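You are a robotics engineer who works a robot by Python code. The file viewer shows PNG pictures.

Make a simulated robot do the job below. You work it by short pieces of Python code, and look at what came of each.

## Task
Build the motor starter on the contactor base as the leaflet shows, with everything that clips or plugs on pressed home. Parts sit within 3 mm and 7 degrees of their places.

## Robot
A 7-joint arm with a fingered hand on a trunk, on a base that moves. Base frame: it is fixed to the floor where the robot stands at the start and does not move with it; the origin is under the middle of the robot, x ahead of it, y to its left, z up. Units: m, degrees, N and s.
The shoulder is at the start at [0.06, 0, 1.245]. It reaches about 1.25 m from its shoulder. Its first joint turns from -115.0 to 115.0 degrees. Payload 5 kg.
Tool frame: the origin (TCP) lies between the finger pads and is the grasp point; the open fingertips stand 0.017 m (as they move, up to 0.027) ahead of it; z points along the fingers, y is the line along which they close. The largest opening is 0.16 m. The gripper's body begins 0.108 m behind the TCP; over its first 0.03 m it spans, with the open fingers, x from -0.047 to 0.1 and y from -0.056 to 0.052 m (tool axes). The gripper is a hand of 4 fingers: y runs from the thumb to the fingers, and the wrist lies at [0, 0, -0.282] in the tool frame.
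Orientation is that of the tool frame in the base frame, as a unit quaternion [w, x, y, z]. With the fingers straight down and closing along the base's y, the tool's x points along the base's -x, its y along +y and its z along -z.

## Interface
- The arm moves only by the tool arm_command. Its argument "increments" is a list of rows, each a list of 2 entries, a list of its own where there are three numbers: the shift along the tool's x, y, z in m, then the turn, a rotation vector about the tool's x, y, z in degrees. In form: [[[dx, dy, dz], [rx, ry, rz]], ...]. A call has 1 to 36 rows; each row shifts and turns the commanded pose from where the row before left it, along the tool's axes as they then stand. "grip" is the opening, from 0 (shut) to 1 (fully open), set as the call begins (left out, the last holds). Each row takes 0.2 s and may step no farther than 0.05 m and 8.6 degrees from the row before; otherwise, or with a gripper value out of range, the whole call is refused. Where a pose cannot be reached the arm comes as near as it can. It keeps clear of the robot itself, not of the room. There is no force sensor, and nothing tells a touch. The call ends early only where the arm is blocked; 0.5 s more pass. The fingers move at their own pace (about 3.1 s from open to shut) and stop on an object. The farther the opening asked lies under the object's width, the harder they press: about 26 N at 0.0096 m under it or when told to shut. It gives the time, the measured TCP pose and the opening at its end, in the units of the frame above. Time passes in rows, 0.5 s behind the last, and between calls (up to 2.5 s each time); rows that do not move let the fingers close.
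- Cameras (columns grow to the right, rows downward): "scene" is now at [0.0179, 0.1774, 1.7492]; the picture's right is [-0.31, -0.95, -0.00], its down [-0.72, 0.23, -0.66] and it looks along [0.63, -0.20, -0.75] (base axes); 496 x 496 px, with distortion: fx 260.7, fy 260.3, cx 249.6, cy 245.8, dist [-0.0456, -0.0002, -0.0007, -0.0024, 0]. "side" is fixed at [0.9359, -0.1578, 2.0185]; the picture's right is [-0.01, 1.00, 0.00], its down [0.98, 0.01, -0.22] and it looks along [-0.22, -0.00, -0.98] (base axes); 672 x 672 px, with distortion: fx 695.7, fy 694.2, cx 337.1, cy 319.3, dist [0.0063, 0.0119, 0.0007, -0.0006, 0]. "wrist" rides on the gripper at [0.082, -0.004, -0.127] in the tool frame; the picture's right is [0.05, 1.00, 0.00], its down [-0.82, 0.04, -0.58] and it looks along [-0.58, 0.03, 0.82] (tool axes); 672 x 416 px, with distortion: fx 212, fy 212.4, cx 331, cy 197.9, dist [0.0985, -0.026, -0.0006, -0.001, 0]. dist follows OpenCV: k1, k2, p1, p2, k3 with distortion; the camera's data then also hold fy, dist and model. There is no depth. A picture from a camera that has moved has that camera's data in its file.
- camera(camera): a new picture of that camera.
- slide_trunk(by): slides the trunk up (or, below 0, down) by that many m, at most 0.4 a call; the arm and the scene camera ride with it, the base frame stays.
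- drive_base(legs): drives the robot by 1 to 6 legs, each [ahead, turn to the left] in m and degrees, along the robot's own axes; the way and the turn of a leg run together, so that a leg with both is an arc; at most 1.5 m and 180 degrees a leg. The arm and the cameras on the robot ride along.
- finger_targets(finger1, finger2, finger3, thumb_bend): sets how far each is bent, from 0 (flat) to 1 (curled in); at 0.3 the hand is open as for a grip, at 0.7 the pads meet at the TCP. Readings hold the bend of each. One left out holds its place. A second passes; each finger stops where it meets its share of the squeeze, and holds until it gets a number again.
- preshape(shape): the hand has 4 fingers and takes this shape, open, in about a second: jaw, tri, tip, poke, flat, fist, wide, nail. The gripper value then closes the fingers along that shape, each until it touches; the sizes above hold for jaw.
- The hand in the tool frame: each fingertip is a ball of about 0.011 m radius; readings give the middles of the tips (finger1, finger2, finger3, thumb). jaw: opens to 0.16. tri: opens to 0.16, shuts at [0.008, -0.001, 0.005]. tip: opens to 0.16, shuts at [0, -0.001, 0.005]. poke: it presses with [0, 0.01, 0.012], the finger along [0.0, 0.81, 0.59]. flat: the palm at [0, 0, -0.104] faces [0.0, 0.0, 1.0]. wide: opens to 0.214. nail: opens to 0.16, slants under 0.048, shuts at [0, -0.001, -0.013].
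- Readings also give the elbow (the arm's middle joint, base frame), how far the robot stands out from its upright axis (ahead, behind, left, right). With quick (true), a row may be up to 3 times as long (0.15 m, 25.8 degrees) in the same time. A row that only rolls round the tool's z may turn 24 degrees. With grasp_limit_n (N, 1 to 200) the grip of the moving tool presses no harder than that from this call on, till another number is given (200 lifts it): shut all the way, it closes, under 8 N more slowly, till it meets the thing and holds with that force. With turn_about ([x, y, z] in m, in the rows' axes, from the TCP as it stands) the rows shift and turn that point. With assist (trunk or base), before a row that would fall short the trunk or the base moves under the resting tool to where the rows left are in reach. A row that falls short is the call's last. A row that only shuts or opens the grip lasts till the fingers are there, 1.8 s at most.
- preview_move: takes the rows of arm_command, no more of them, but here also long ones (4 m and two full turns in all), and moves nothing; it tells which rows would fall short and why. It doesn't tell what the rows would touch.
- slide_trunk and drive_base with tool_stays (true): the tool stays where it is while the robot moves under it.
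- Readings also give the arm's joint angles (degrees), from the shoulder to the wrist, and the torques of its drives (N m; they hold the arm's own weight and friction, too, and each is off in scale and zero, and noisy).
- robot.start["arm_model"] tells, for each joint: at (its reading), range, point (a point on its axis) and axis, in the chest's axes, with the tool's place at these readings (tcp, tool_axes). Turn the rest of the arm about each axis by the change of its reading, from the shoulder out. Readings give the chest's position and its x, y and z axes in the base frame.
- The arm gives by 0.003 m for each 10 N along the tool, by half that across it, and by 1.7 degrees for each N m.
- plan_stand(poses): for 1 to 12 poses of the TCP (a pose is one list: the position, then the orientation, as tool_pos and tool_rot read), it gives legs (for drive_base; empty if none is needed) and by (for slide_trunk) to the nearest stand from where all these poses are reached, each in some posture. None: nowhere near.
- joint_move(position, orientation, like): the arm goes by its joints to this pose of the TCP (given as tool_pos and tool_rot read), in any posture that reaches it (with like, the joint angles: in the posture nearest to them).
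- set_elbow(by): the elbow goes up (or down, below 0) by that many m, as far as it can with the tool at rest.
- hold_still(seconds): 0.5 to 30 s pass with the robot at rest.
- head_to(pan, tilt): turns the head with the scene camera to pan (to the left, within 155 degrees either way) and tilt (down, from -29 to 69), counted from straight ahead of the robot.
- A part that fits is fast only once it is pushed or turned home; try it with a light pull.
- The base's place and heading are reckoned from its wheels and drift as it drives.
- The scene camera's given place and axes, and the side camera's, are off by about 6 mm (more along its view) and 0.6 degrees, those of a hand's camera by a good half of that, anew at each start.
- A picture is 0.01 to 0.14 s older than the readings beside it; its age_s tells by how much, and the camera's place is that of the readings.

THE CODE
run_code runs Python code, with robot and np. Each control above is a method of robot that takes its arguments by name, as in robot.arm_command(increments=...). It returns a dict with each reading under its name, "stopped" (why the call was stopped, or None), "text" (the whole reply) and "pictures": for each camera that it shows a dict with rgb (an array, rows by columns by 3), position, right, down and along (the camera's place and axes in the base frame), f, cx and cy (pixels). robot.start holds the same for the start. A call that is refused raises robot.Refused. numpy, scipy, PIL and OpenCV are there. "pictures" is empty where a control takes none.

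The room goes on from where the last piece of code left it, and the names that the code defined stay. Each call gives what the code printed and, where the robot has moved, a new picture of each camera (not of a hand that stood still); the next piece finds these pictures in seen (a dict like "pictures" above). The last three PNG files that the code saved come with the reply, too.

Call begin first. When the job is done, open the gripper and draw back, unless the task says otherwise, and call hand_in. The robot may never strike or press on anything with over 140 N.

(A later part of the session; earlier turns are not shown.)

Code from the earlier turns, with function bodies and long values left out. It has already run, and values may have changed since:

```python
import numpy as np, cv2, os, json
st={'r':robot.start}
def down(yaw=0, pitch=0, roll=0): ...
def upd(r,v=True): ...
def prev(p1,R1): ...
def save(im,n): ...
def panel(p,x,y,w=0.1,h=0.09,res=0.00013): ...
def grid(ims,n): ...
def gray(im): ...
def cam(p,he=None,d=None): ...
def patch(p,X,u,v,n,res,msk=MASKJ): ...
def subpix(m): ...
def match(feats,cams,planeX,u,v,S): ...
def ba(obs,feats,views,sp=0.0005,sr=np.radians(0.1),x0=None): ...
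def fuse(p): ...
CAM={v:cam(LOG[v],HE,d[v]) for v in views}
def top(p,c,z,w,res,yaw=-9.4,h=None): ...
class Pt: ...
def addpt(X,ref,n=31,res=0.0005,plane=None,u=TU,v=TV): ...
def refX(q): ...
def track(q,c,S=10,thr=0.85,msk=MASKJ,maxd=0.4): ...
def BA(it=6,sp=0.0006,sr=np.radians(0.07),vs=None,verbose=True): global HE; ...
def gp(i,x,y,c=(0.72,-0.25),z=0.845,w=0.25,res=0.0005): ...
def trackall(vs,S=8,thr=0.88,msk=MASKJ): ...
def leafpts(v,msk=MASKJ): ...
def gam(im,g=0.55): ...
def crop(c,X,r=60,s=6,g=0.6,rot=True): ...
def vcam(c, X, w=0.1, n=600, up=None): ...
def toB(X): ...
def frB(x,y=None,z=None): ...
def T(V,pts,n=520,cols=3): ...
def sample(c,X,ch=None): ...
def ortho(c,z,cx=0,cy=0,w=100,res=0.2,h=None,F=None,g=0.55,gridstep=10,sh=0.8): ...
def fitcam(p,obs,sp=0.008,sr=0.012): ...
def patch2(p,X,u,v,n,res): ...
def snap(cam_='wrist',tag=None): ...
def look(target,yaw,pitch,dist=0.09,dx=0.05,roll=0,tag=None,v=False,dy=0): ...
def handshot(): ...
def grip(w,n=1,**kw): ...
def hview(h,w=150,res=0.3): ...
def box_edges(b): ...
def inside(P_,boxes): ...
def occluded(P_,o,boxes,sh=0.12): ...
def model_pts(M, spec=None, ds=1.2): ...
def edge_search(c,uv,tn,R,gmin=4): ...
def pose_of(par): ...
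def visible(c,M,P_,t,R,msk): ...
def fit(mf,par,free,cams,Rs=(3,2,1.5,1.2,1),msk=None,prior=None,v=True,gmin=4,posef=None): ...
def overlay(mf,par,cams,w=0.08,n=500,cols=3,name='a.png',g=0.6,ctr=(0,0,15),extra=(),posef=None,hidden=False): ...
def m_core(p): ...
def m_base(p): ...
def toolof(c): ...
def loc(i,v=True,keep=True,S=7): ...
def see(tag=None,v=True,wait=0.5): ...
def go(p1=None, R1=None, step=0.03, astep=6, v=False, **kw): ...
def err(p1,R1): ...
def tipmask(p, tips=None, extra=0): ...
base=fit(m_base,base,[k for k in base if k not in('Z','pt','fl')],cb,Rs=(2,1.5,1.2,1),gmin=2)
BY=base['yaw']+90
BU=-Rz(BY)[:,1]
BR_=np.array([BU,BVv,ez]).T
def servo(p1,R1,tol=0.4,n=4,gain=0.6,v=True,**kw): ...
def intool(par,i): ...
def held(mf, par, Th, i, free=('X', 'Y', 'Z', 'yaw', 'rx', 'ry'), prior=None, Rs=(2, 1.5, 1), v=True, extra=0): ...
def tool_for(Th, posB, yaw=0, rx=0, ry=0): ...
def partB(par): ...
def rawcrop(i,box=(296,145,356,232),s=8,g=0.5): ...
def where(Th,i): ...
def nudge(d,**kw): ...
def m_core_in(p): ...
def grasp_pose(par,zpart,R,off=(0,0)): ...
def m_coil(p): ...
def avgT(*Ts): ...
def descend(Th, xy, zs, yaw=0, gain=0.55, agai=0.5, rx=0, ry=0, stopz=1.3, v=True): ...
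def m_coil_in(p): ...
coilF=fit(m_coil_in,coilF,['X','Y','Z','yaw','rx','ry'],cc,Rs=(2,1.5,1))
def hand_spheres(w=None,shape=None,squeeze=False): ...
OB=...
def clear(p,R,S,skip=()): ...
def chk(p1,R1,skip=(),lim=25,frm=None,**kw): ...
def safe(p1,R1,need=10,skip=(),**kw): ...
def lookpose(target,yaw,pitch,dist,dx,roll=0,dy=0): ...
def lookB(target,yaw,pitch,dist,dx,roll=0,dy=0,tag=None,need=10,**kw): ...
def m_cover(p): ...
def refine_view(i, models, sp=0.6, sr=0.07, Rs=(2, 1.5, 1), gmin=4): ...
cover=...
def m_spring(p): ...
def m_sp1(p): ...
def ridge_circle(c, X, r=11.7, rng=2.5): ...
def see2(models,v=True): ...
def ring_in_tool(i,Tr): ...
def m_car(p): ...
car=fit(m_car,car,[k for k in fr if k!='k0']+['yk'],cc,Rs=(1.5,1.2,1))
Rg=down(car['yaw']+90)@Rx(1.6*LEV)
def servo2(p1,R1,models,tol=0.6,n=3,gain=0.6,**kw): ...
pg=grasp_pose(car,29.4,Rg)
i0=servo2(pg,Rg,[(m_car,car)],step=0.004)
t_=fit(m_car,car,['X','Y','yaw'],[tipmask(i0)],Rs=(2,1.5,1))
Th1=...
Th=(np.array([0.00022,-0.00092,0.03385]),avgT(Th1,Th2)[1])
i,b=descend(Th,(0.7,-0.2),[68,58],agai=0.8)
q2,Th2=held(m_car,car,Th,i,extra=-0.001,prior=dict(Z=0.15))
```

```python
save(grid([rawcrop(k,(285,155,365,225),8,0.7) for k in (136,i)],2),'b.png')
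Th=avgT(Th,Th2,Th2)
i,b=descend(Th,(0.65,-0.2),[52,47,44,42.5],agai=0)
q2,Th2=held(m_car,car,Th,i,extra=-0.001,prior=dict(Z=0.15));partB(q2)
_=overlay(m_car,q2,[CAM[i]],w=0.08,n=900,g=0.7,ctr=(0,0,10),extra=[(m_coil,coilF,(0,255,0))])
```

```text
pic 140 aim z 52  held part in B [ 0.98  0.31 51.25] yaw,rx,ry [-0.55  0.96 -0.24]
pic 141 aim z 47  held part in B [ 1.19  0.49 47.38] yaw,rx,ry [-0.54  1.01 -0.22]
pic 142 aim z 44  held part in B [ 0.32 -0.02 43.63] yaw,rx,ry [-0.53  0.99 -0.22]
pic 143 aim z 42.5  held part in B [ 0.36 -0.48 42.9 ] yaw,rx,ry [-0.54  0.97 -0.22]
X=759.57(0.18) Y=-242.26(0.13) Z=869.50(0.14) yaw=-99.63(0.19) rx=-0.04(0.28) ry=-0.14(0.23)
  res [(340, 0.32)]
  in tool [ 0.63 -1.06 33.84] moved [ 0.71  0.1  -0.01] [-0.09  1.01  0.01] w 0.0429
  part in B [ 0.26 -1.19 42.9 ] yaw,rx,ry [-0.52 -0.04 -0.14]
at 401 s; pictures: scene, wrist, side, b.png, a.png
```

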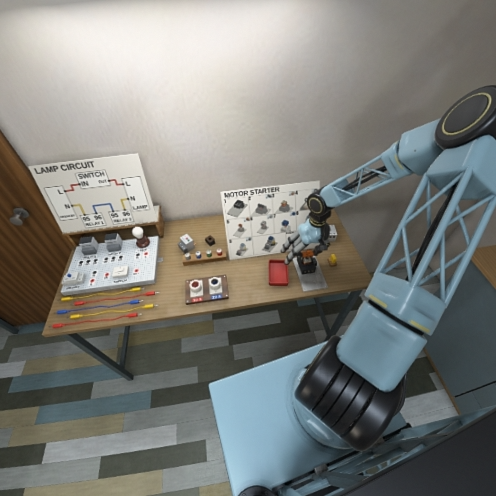

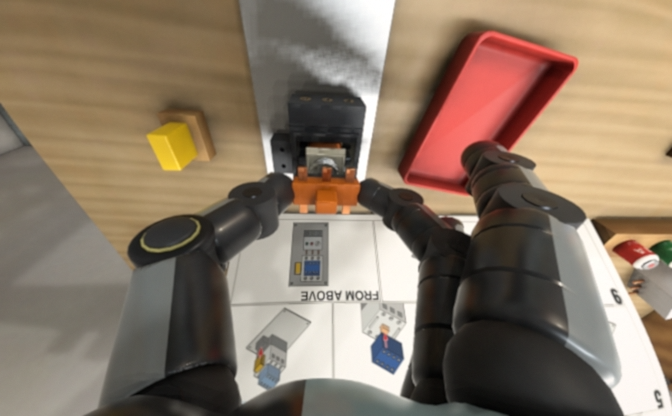

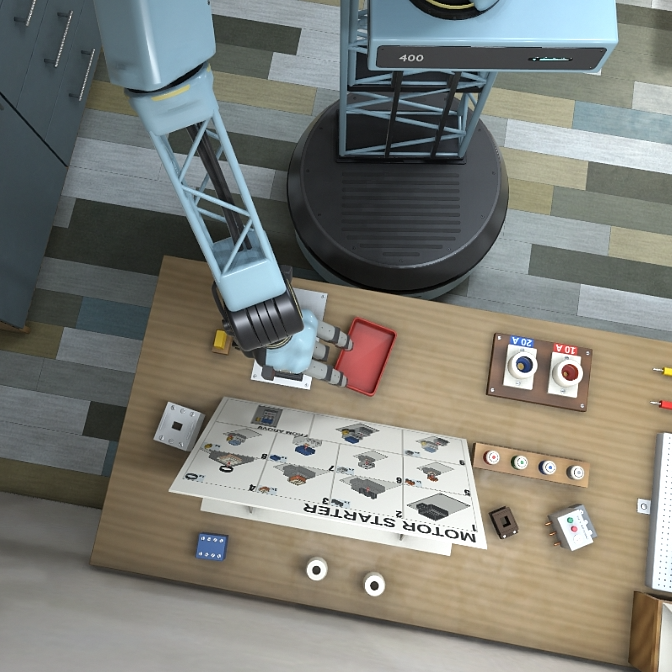

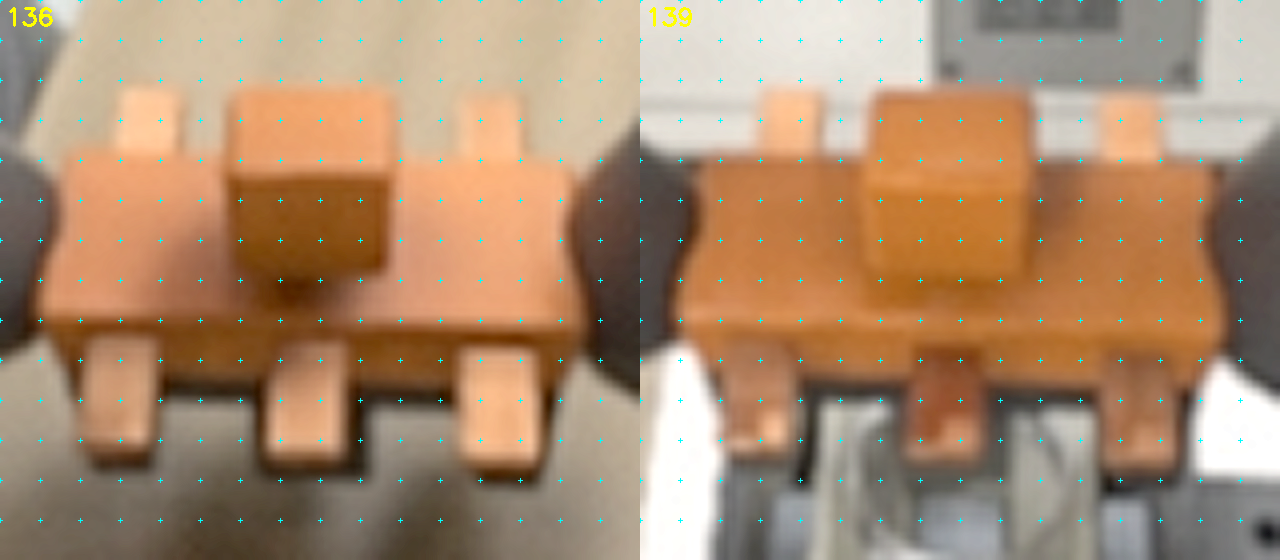

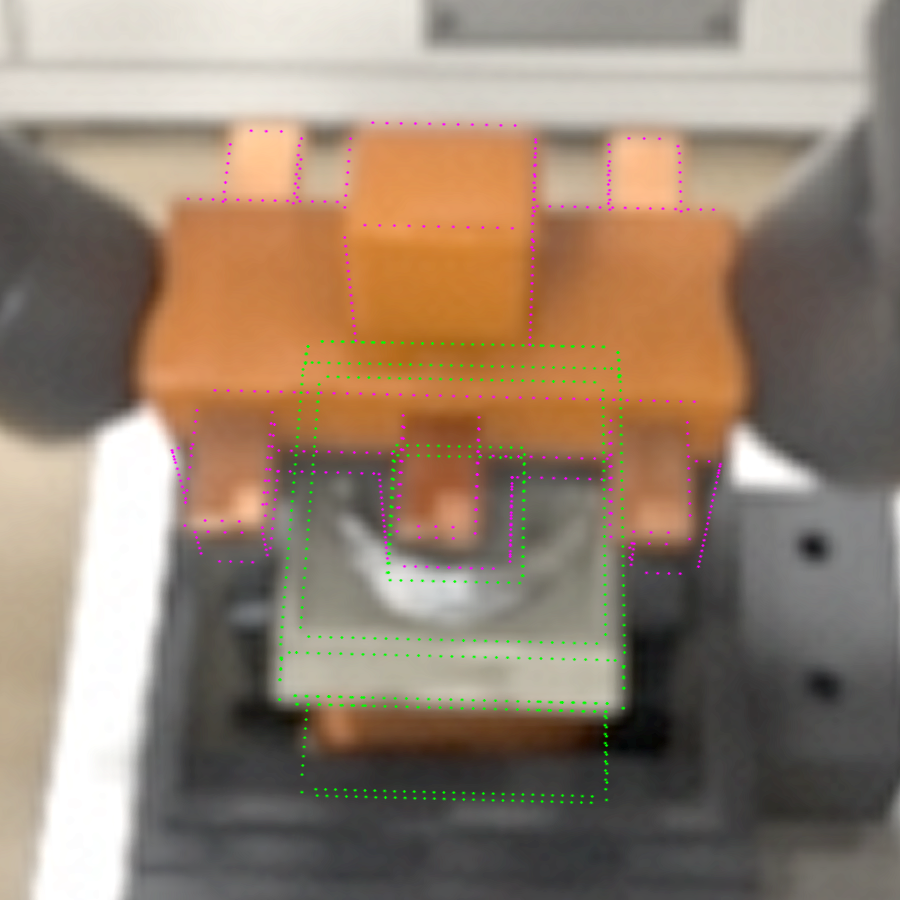

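```python
Th=(np.array([0.00025,-0.0011,0.03385]),avgT(Th,Th2)[1])
i,b=descend(Th,(0.35,-0.2),[42.2,41.7],agai=0)
if abs(b[0]-0.35)<0.55 and abs(b[1]+0.2)<0.5:
    i,b=descend(Th,(0.35,-0.2),[39.5,38,36.5],agai=0,gain=0.25,stopz=0.9)
q2,Th2=held(m_car,car,Th,i,extra=-0.001,prior=dict(Z=0.3));partB(q2)
_=overlay(m_car,q2,[CAM[i]],w=0.08,n=900,g=0.7,ctr=(0,0,10),extra=[(m_coil,coilF,(0,255,0))])
save(grid([rawcrop(k,(285,155,365,225),8,0.7) for k in (143,i)],2),'b.png')
```

```text
pic 144 aim z 42.2  held part in B [-0.07 -0.53 42.13] yaw,rx,ry [-0.52  0.48 -0.18]
pic 145 aim z 41.7  held part in B [-0.09 -0.57 42.14] yaw,rx,ry [-0.53  0.49 -0.18]
pic 146 aim z 39.5  held part in B [ 0.2   0.67 39.63] yaw,rx,ry [-0.51  0.52 -0.19]
pic 147 aim z 38  held part in B [ 1.3   0.6  38.17] yaw,rx,ry [-0.52  0.5  -0.18]
pic 148 aim z 36.5  held part in B [ 0.39 -0.45 35.94] yaw,rx,ry [-0.53  0.44 -0.19]
X=759.62(0.20) Y=-241.48(0.11) Z=862.78(0.22) yaw=-98.86(0.20) rx=-0.60(0.30) ry=1.22(0.20)
  res [(335, 0.34)]
  in tool [ 1.08 -0.19 33.63] moved [ 0.83  0.91 -0.22] [-1.42  1.08 -0.73] w 0.0429
  part in B [-0.52 -1.28 36.18] yaw,rx,ry [ 0.25 -0.6   1.22]
at 406 s; pictures: scene, wrist, side, a.png, b.png
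```

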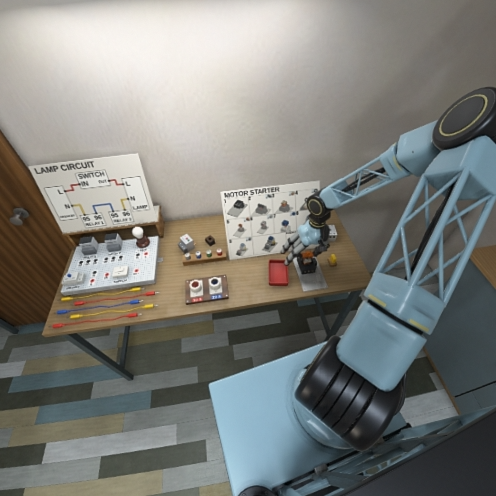

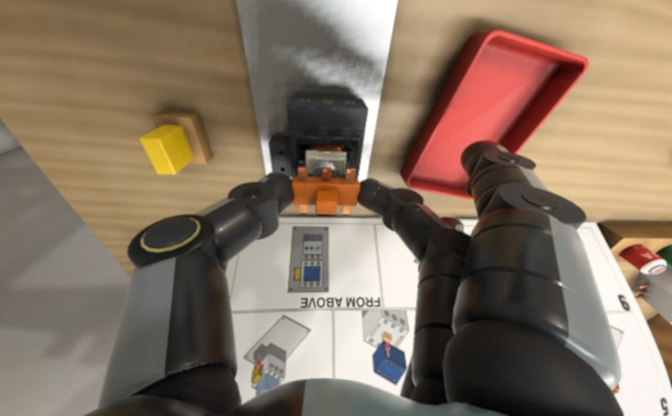

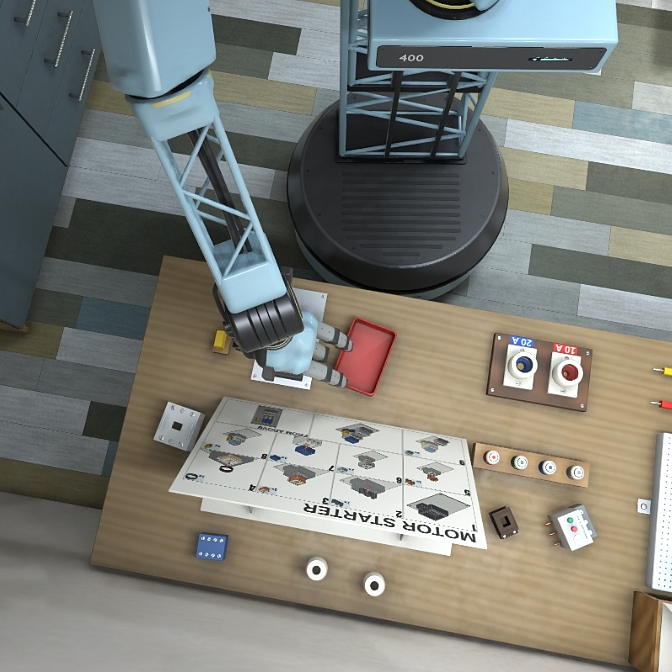

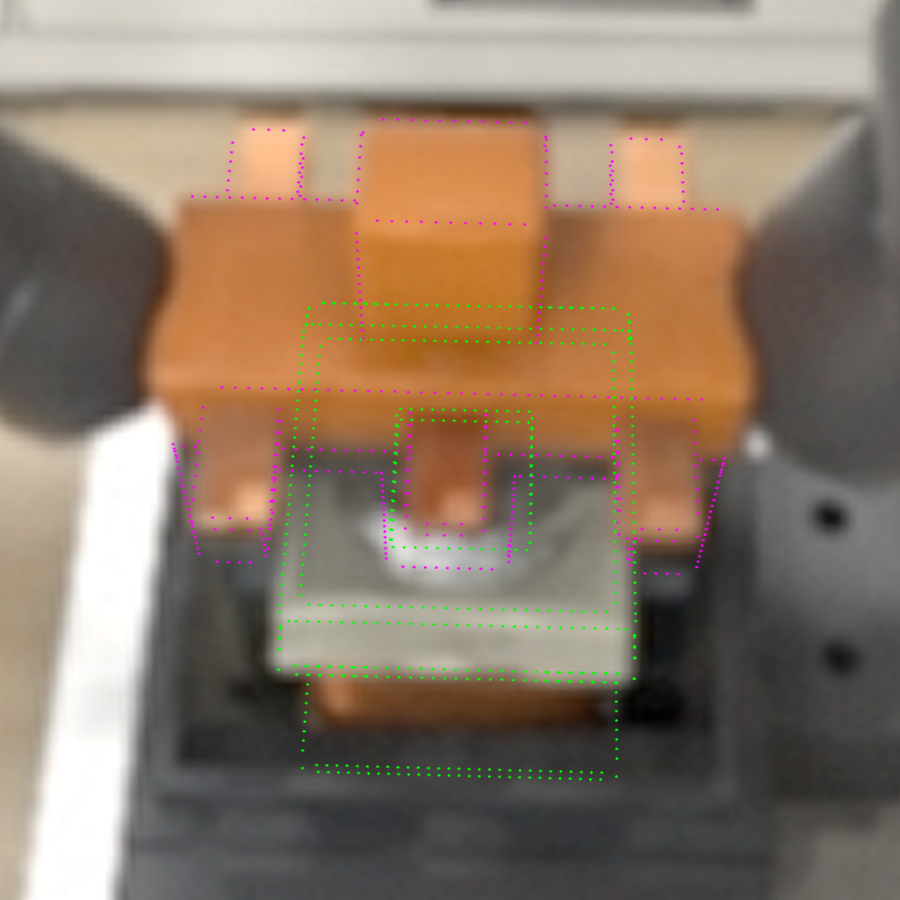

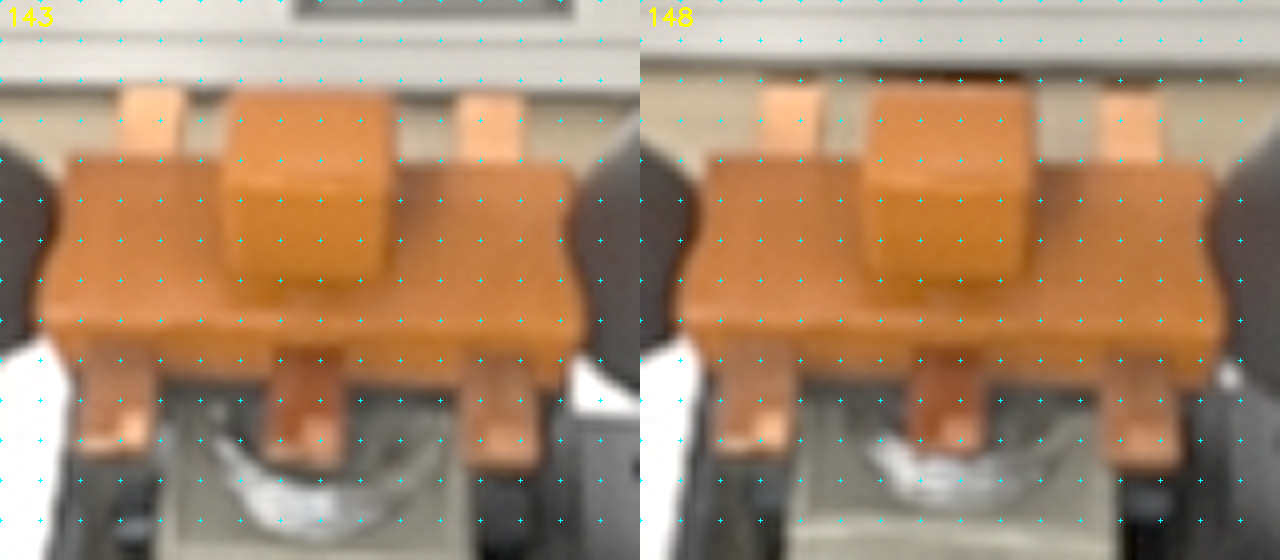

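```python
i,b=descend(Th,(0.25,-0.2),[34.5,33,32,31],agai=0,gain=0.25,stopz=0.7)
print(st['r']['joint torques'])
save(grid([rawcrop(k,(285,155,365,225),8,0.7) for k in (148,i)],2),'b.png')
```

```text
pic 149 aim z 34.5  held part in B [ 0.51 -0.34 34.4 ] yaw,rx,ry [-0.55  0.5  -0.19]
pic 150 aim z 33  held part in B [ 0.64 -0.25 33.74] yaw,rx,ry [-0.53  0.45 -0.24]
  held up
[-1.22, -39.69, 6.51, -5.31, 0.28, -0.23, -0.46]
at 408 s; pictures: scene, wrist, side, b.png
```

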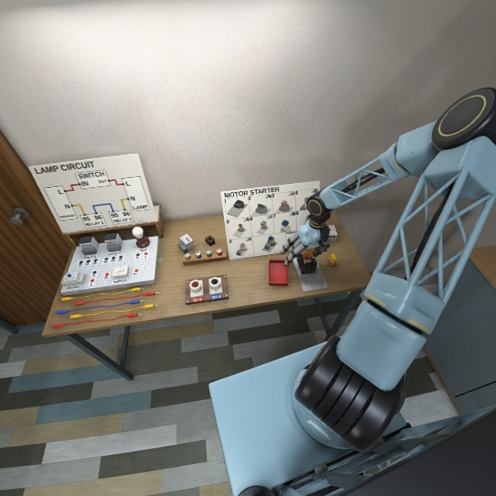

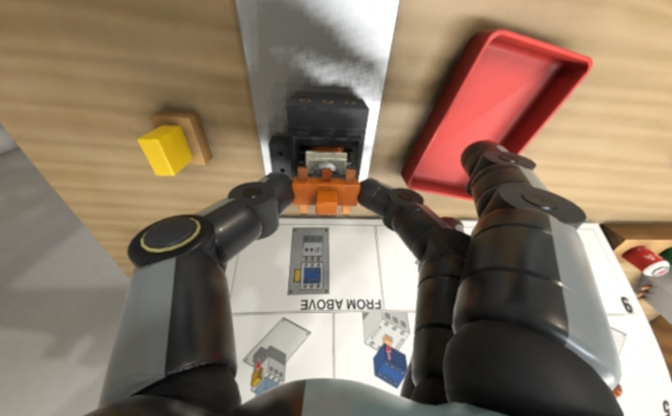

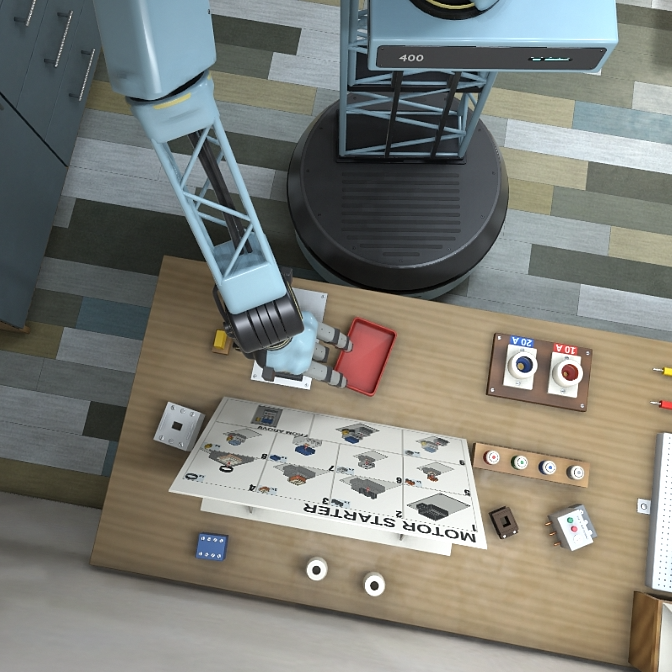

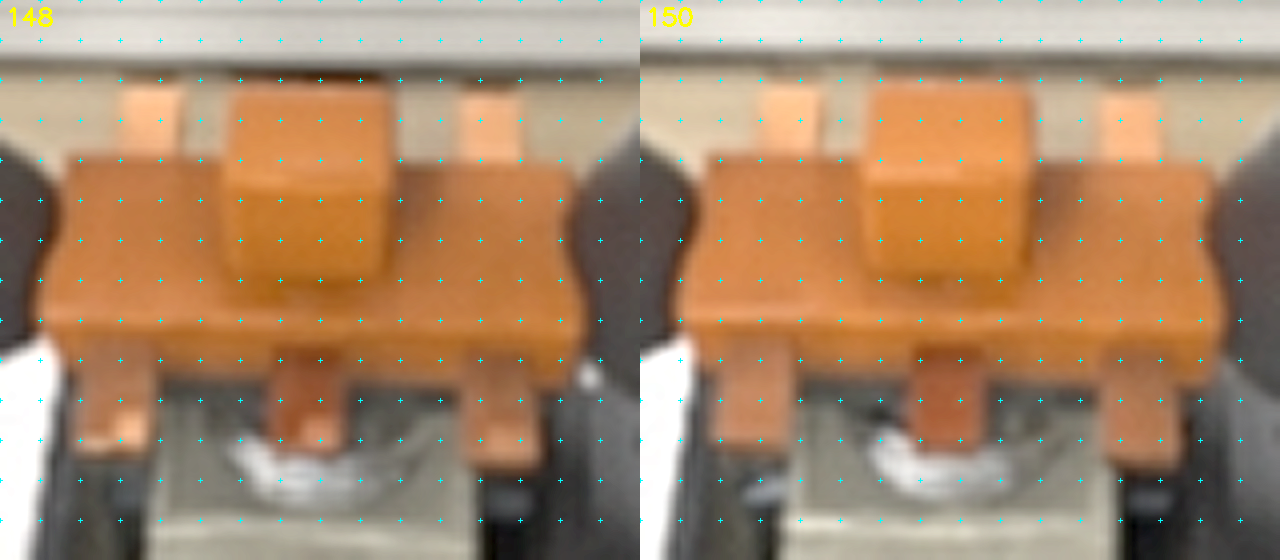

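```python
nudge([-0.25,0,-1.0]);i=see(v=False);b=where(Th,i)
nudge([0,0,-0.8]);i=see(v=False);b=where(Th,i);print(st['r']['joint torques'])
save(grid([rawcrop(k,(285,155,365,225),8,0.7) for k in (150,i)],2),'b.png')
```

```text
held part in B [ 0.65 -0.22 33.72] yaw,rx,ry [-0.53  0.45 -0.22]
  held part in B [ 0.69  0.49 33.46] yaw,rx,ry [-0.52  0.43 -0.25]
[-1.61, -38.69, 7.7, -5.64, 0.24, -0.42, -0.43]
at 410 s; pictures: scene, wrist, side, b.png
```

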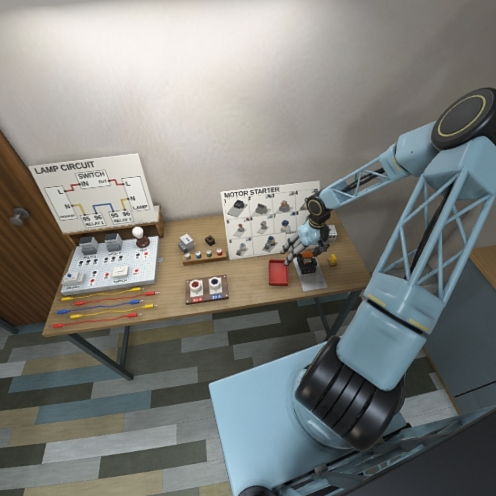

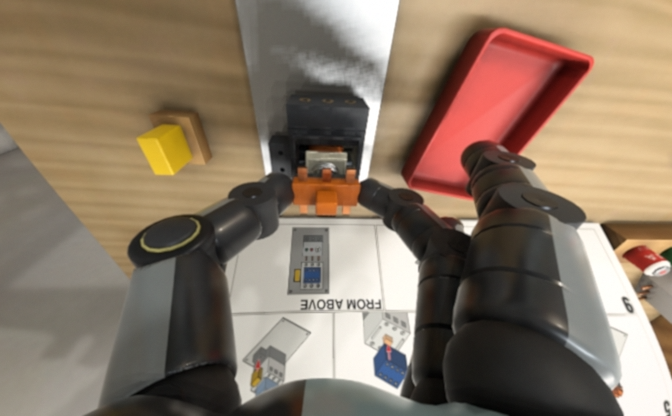

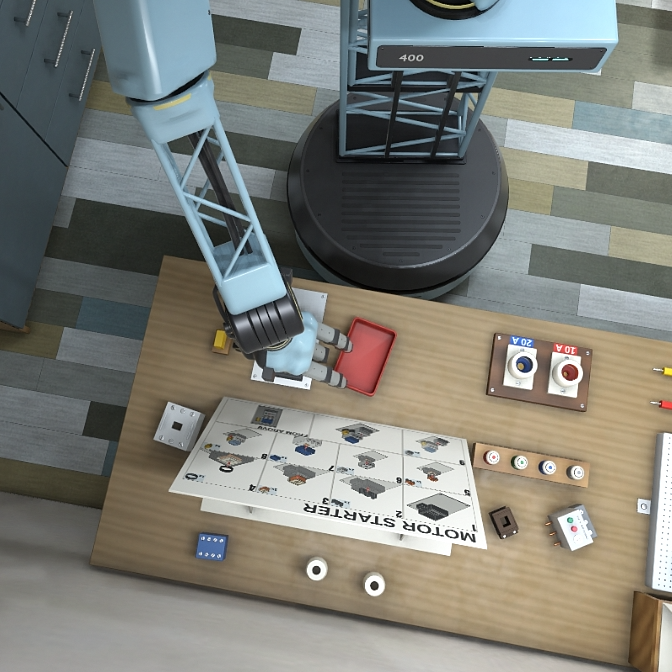

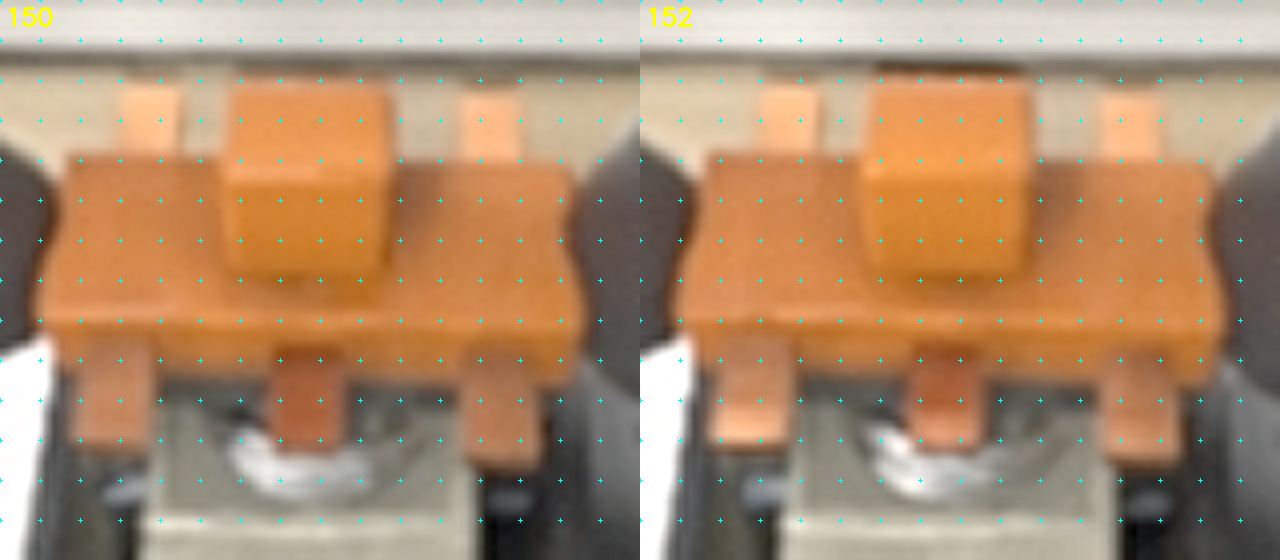

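```python
nudge([0,0,2.0]);grip(0.066,8);i1=see()
nudge([0,0,50],step=0.01)
OB['base']=((10,-8,38),(39,41,45),0)
V=[lookB((0,0,60),0,35,75,0,need=5),lookB((0,0,60),45,25,75,0,need=5),lookB((0,0,60),90,30,75,0,need=5),lookB((0,0,70),90,0,55,70,need=5)]
Xc=frB(0.4,-0.2,33.7)*1000
carF=dict(car,X=Xc[0],Y=Xc[1],Z=Xc[2],yaw=BY-90)
def m_car_in(p):
    M=m_car(p);M['occ']=[(-15.6,15.6,-19,19,-20,7),(-30,30,-33,33,-20,0.4),(-9,9,-12,12,0,15.5),(-12,12,-9,9,0,15.5)];return M
cc=[tipmask(k) for k in V]
carF=fit(m_car_in,carF,['X','Y','Z','yaw','rx','ry'],cc,Rs=(2,1.5,1));partB(carF)
t,R=pose_of(carF);print('post top',toB(t+R[:,2]*0.0487))
_=overlay(m_car_in,carF,cc,w=0.09,n=700,cols=2,g=0.7,ctr=(0,0,18))
```

```text
w 0.0657 [[0.0304, 0.1252, -0.0151], [-0.0004, 0.0429, 0.0067], [-0.0297, 0.1218, -0.012], [-0.0002, -0.0458, 0.0052]] None
pic 153 n 44 / 44 med 0.09 d [ 0.7 -0.5  0.3] sd [0.08 0.1  0.15] tcp B [ 0.86  0.26 67.5 ]
pic 154 n 93 / 93 med 0.09 d [ 0.7 -0.4  0.1] sd [0.08 0.11 0.13] tcp B [ -0.57 -43.01 122.06]
pic 155 n 77 / 78 med 0.11 d [ 0.8  0.3 -0.1] sd [0.07 0.08 0.12] tcp B [ 22.43 -22.62 127.07]
pic 156 n 41 / 42 med 0.08 d [-0.2 -0.5  0.6] sd [0.06 0.06 0.05] tcp B [ 36.62   0.67 125.46]
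pic 157 n 49 / 49 med 0.06 d [ 0.1 -0.5 -0.1] sd [0.05 0.05 0.07] tcp B [-68.4   -1.52 125.71]
X=760.40(0.10) Y=-242.89(0.08) Z=860.94(0.05) yaw=-100.04(0.10) rx=-0.10(0.16) ry=-0.00(0.14)
  res [(355, 0.24), (345, 0.41), (375, 0.25), (286, 0.31)]
  part in B [ 0.74 -0.28 34.34] yaw,rx,ry [-0.94 -0.1  -0.  ]
post top [ 0.7431 -0.1968 83.0353]
at 425 s; pictures: scene, wrist, side, a.png
```

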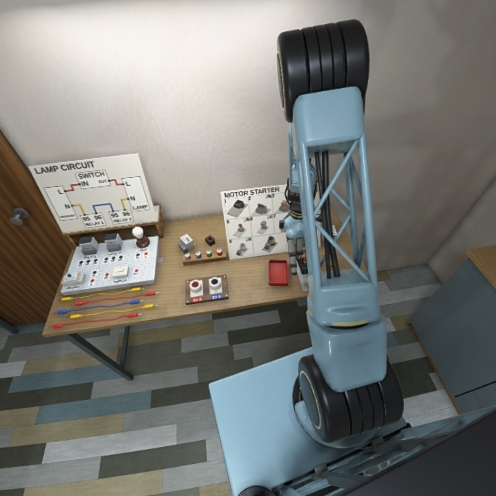

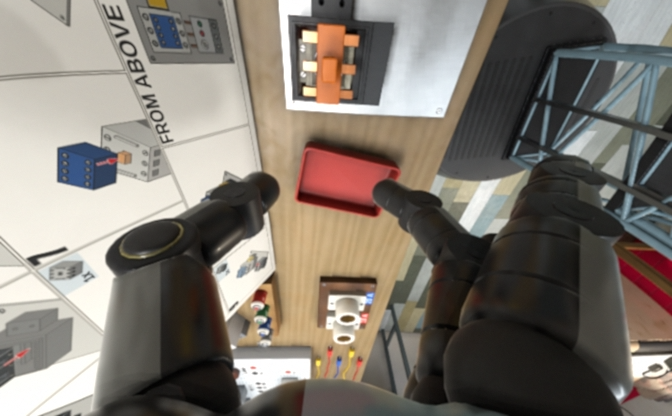

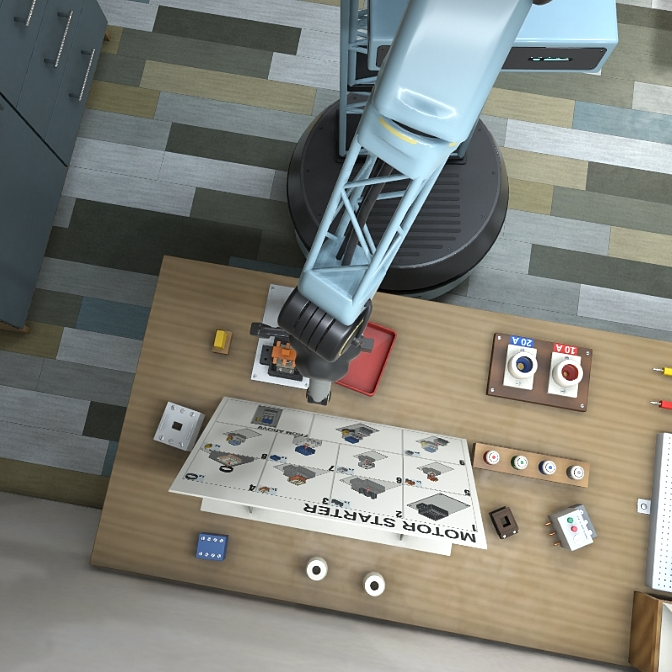

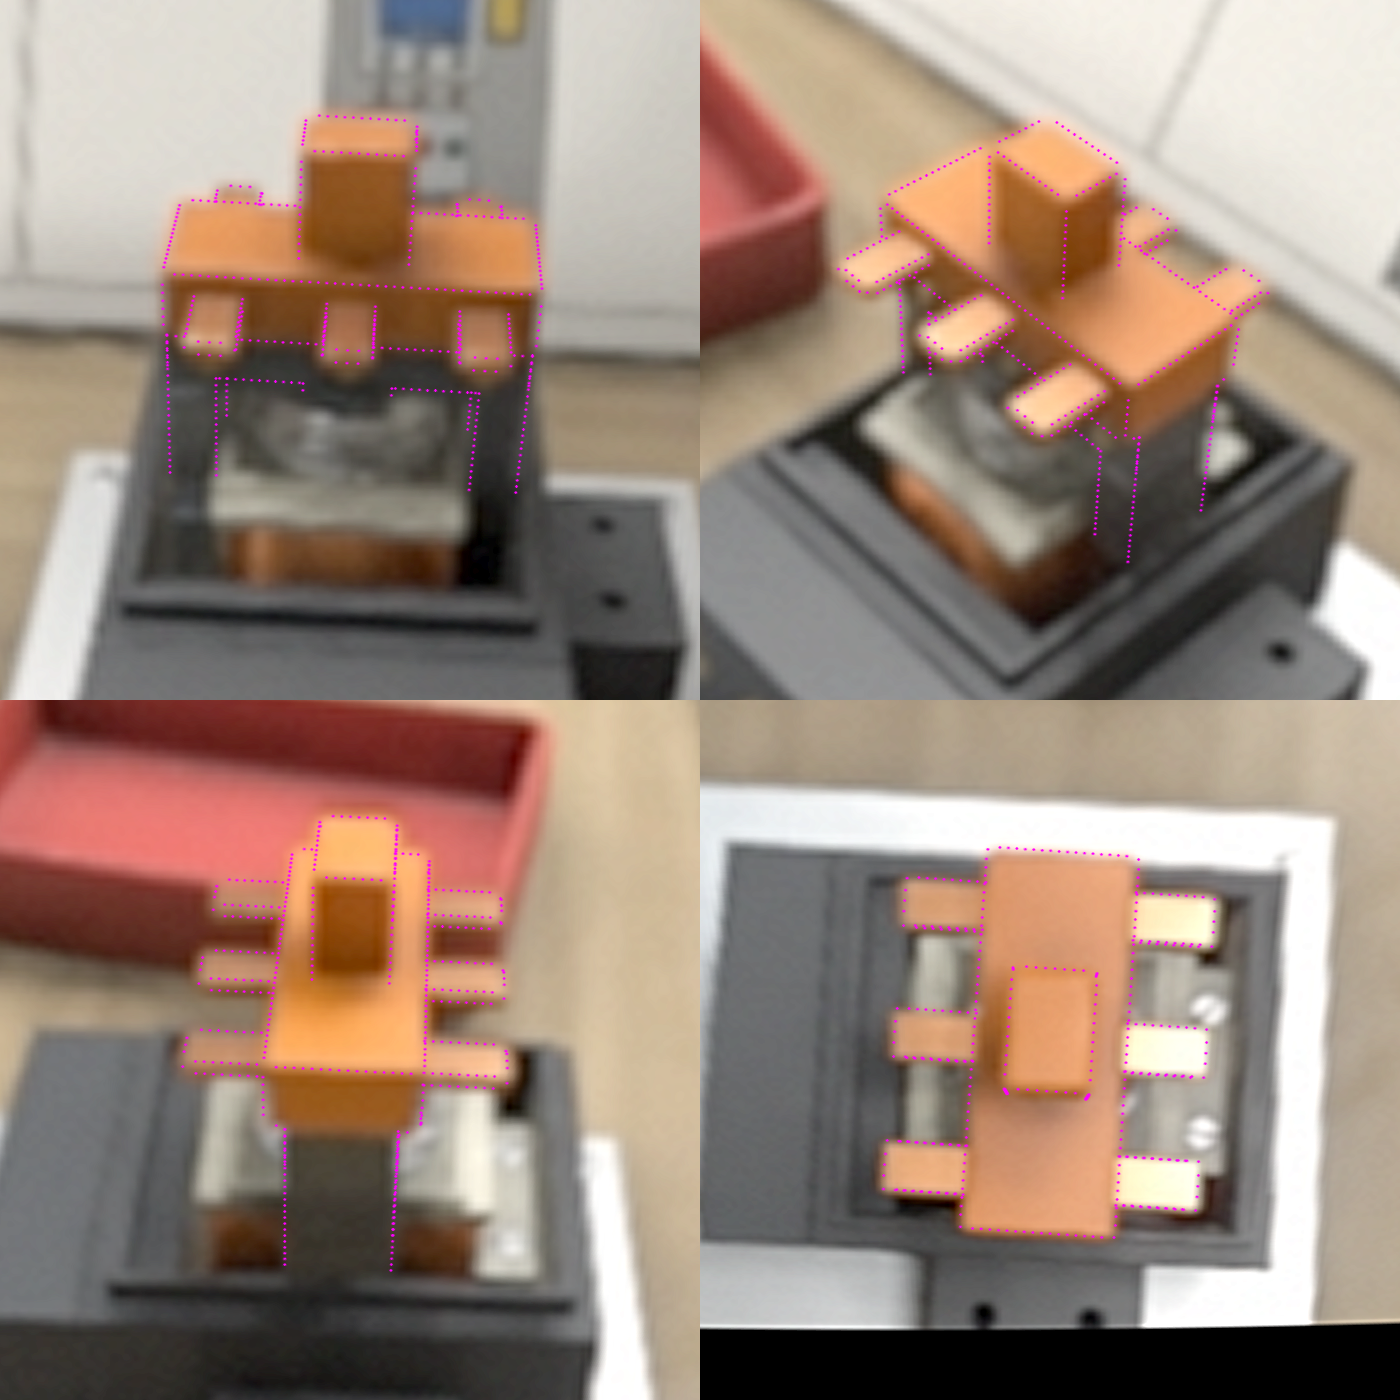

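```python
def grasp_pose2(par,zpart,R,yoff=-0.0007):
    t,Rp=pose_of(par);return t+Rp@np.array([0,0,zpart])/1000-R@np.array([0,yoff,0.005])
for pit in (0,6,10):
    Rg=down(cover['yaw']+180,pit);pg=grasp_pose2(cover,21,Rg)
    print(pit,toB(pg).round(1),chk(pg,Rg,frm=(pg+[0,0,0.08],Rg),shape='jaw',w=0.086,lim=30))
Rg=down(cover['yaw']+180,8);pg=grasp_pose2(cover,21,Rg)
safe(frB(60,-20,150),down(BY+85),need=5)
safe(frB(190,-10,140),down(BY+81,8))
upd(robot.preshape(shape='jaw'),False);grip(0.086,8,grasp_limit_n=15)
safe(pg+BU*0.015+[0,0,0.08],Rg,v=True)
safe(pg+[0,0,0.045],Rg,step=0.015);i=see2([(m_cover,cover)]);err(pg,Rg)
t_=fit(m_cover,cover,['X','Y','yaw'],[tipmask(i)],Rs=(3,2,1.5,1))
_=overlay(m_cover,t_,[CAM[i]],w=0.13,n=700,g=0.9,ctr=(0,0,30));print(st['r']['joint angles'])
```

```text
0 [157.3 144.6  20.7] {'leaf': (8, 3), 'table': (9, 1), 'cover': (9, 2), 'foot': (16, 3)}
6 [157.8 144.5  20.7] {'leaf': (9, 3), 'table': (6, 3), 'cover': (9, 2), 'foot': (18, 3)}
10 [158.1 144.5  20.6] {'leaf': (9, 3), 'table': (4, 3), 'cover': (9, 2), 'foot': (20, 3)}
w 0.0868 [[0.0299, 0.0536, 0.0062], [-0.0004, 0.0523, 0.0055], [-0.0305, 0.0539, 0.0071], [0.0002, -0.0561, 0.0042]] None
t 434.2 pos [ 0.8761 -0.4361  0.9258] z [ 0.041  0.133 -0.99 ] yaw 71.9 w 0.0867 stop None q [20.7, 57.9, -27.0, 80.1, -141.9, -54.7, -43.3]
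  err mm [-0.  -0.3 -1.5] deg [0.06 0.11 0.05]
pic 158 tcp B [157.72 144.47  65.88] d [ 0.1 -0.7  0.8]
   err B mm [-0.24 -0.04 45.23] deg [0.11 0.09 0.1 ]
X=879.35(0.04) Y=-420.57(0.04) yaw=-108.00(0.10)
  res [(345, 0.14)]
[20.1, 59.8, -26.0, 81.3, -140.2, -51.5, -44.1]
at 436 s; pictures: scene, wrist, side, a.png
```

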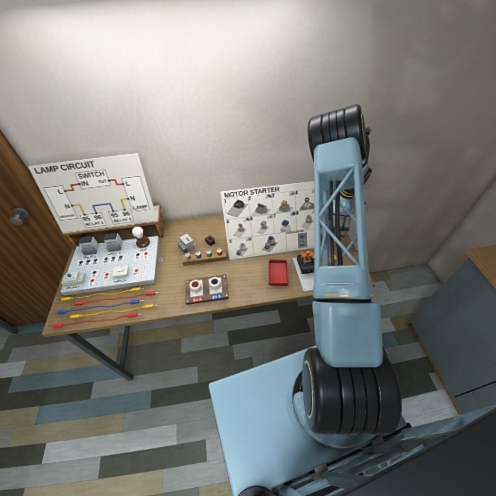

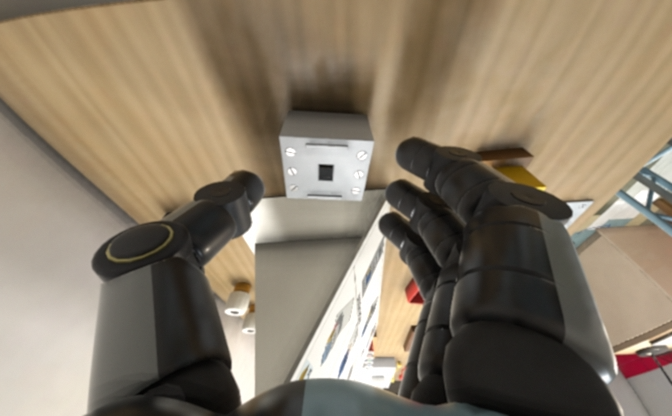

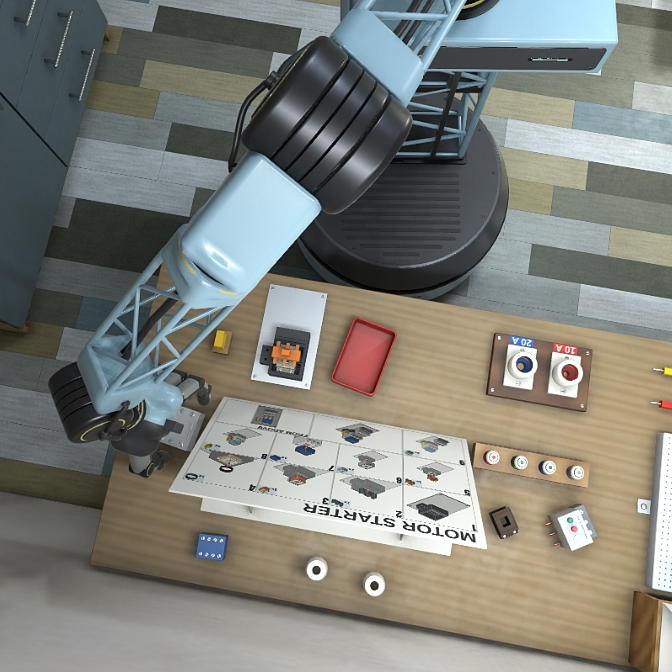

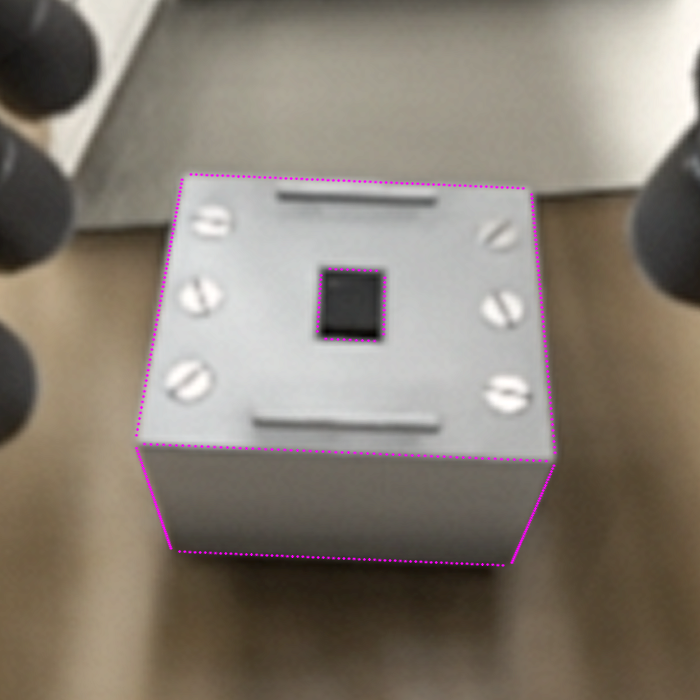

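```python
pg=grasp_pose2(cover,22,Rg)
go(pg+[0,0,0.012],Rg,step=0.01);see2([(m_cover,cover)])
i0=servo2(pg,Rg,[(m_cover,cover)],step=0.004)
t_=fit(m_cover,cover,['X','Y','yaw'],[tipmask(i0)],Rs=(2,1.5,1));Th=intool(t_,i0);print(Th[0]*1000)
grip(0.054,10,grasp_limit_n=15)
i1=see();q1,Th1=held(m_cover,cover,Th,i1,extra=-0.001)
nudge([1,0,8],step=0.003)
upd(robot.hold_still(seconds=2),False)
i2=see();q2,Th2=held(m_cover,cover,Th1,i2,extra=-0.001);partB(q2)
save(np.hstack([overlay(m_cover,q1,[CAM[i1]],w=0.12,n=700,g=0.9,ctr=(0,0,25),name=None),overlay(m_cover,q2,[CAM[i2]],w=0.12,n=700,g=0.9,ctr=(0,0,25),name=None)]),'a.png')
```

```text
pic 159 tcp B [156.77 144.26  33.98] d [-0.  -0.2  0.4]
pic 160   err B mm [ 0.07  0.31 -0.31] deg [0.11 0.08 0.06]
X=879.36(0.04) Y=-420.57(0.04) yaw=-107.95(0.10)
  res [(323, 0.19)]
[ 3.0189 -0.3246 26.4854]
w 0.0608 [[0.0307, 0.0403, 0.0064], [0.0, 0.0408, 0.0063], [-0.0299, 0.0413, 0.006], [0.0006, -0.0442, 0.0038]] None
pic 161 n 0 / 0 med 0.00 d [0. 0. 0.] sd [0.6 0.6 0.6] tcp B [157.95 144.69  21.06]
X=879.04(0.15) Y=-420.97(0.11) Z=821.79(0.13) yaw=-107.68(0.18) rx=0.26(0.21) ry=-0.14(0.09)
  res [(240, 0.1)]
  in tool [ 3.44 -0.29 25.64] moved [ 0.42  0.04 -0.84] [ 0.21  0.13 -0.28] w 0.0608
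pic 162 n 0 / 0 med 0.00 d [0. 0. 0.] sd [0.6 0.6 0.6] tcp B [159.56 145.29  27.87]
X=879.44(0.15) Y=-422.51(0.12) Z=828.53(0.14) yaw=-107.65(0.18) rx=0.27(0.20) ry=-0.00(0.09)
  res [(238, 0.11)]
  in tool [ 3.31 -0.3  25.73] moved [-0.13 -0.02  0.09] [ 0.   -0.1  -0.05] w 0.0608
  part in B [159.26 145.7    1.93] yaw,rx,ry [-8.54  0.27 -0.  ]
at 446 s; pictures: scene, wrist, side, a.png
```

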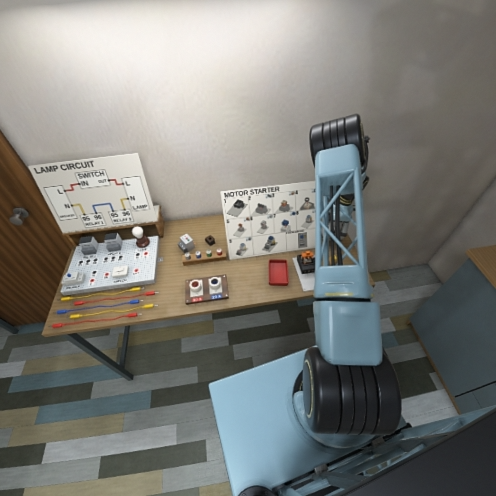

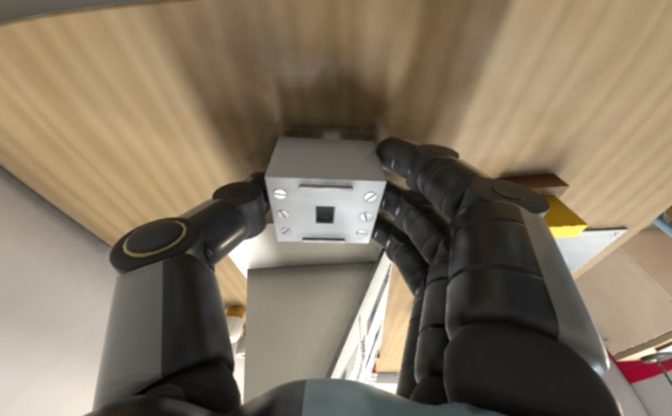

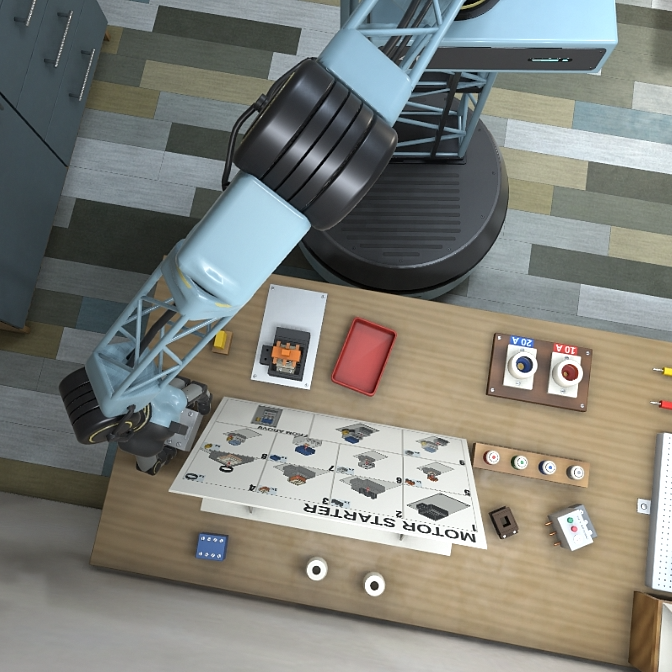

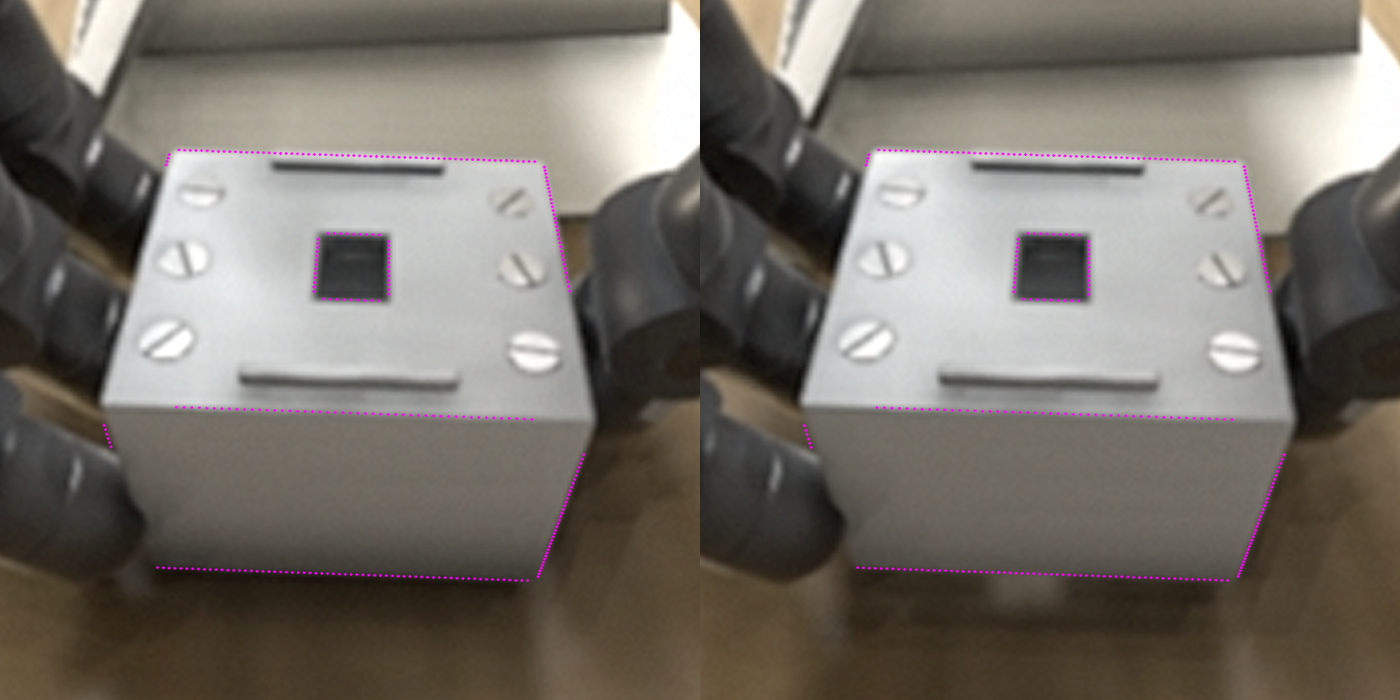

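```python
Th=avgT(Th,Th1,Th2);Th=(np.array([0.0032,-0.0003,0.02605]),avgT(Th1,Th2)[1])
del OB['cover']
nudge([20,0,30],step=0.01)
safe(*tool_for(Th,(190,120,100),-8),step=0.02)
safe(*tool_for(Th,(170,0,105),0),step=0.02)
p1,R1=tool_for(Th,(0.3,-0.1,100),0);prev(p1,R1)
safe(p1,R1,step=0.02,v=True)
i=see();i,b=descend(Th,(0.3,-0.1),[94,88],agai=0.8)
q2,Th2=held(m_cover,cover,Th,i,extra=-0.001,prior=dict(Z=0.15));partB(q2)
_=overlay(m_cover,q2,[CAM[i]],w=0.16,n=900,g=0.8,ctr=(0,0,0),extra=[(m_base,base,(0,255,0))])
```

```text
every row is in reach
fingertips at the last pose, as now bent (base frame): [[0.717, -0.264, 0.943], [0.722, -0.234, 0.948], [0.727, -0.205, 0.952], [0.805, -0.248, 0.949]]
t 452.5 pos [ 0.7612 -0.2412  0.9541] z [ 0.019  0.136 -0.991] yaw 80.2 w 0.0608 stop None q [9.1, 39.6, -24.1, 114.4, -141.6, -37.9, -51.0]
  err mm [0.9 1.8 1.3] deg [-0.27  0.16 -0.31]
pic 163 n 42 / 44 med 0.08 d [-0.4 -0.5  0.2] sd [0.06 0.05 0.06] tcp B [ -0.59   0.39 127.06]
pic 164 aim z 94  held part in B [-0.32  0.3  93.88] yaw,rx,ry [-0.28 -0.14 -0.25]
pic 165 aim z 88  held part in B [ 0.53  0.52 88.85] yaw,rx,ry [ 0.23 -0.08  0.24]
X=760.71(0.14) Y=-242.80(0.11) Z=915.54(0.10) yaw=-97.91(0.20) rx=-1.00(0.22) ry=0.32(0.09)
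  res [(243, 0.18)]
  in tool [ 3.27  0.21 25.95] moved [ 0.07  0.51 -0.1 ] [-1.06 -0.06 -0.81] w 0.0608
  part in B [ 0.61  0.01 88.94] yaw,rx,ry [ 1.19 -1.    0.32]
at 456 s; pictures: scene, wrist, side, a.png
```

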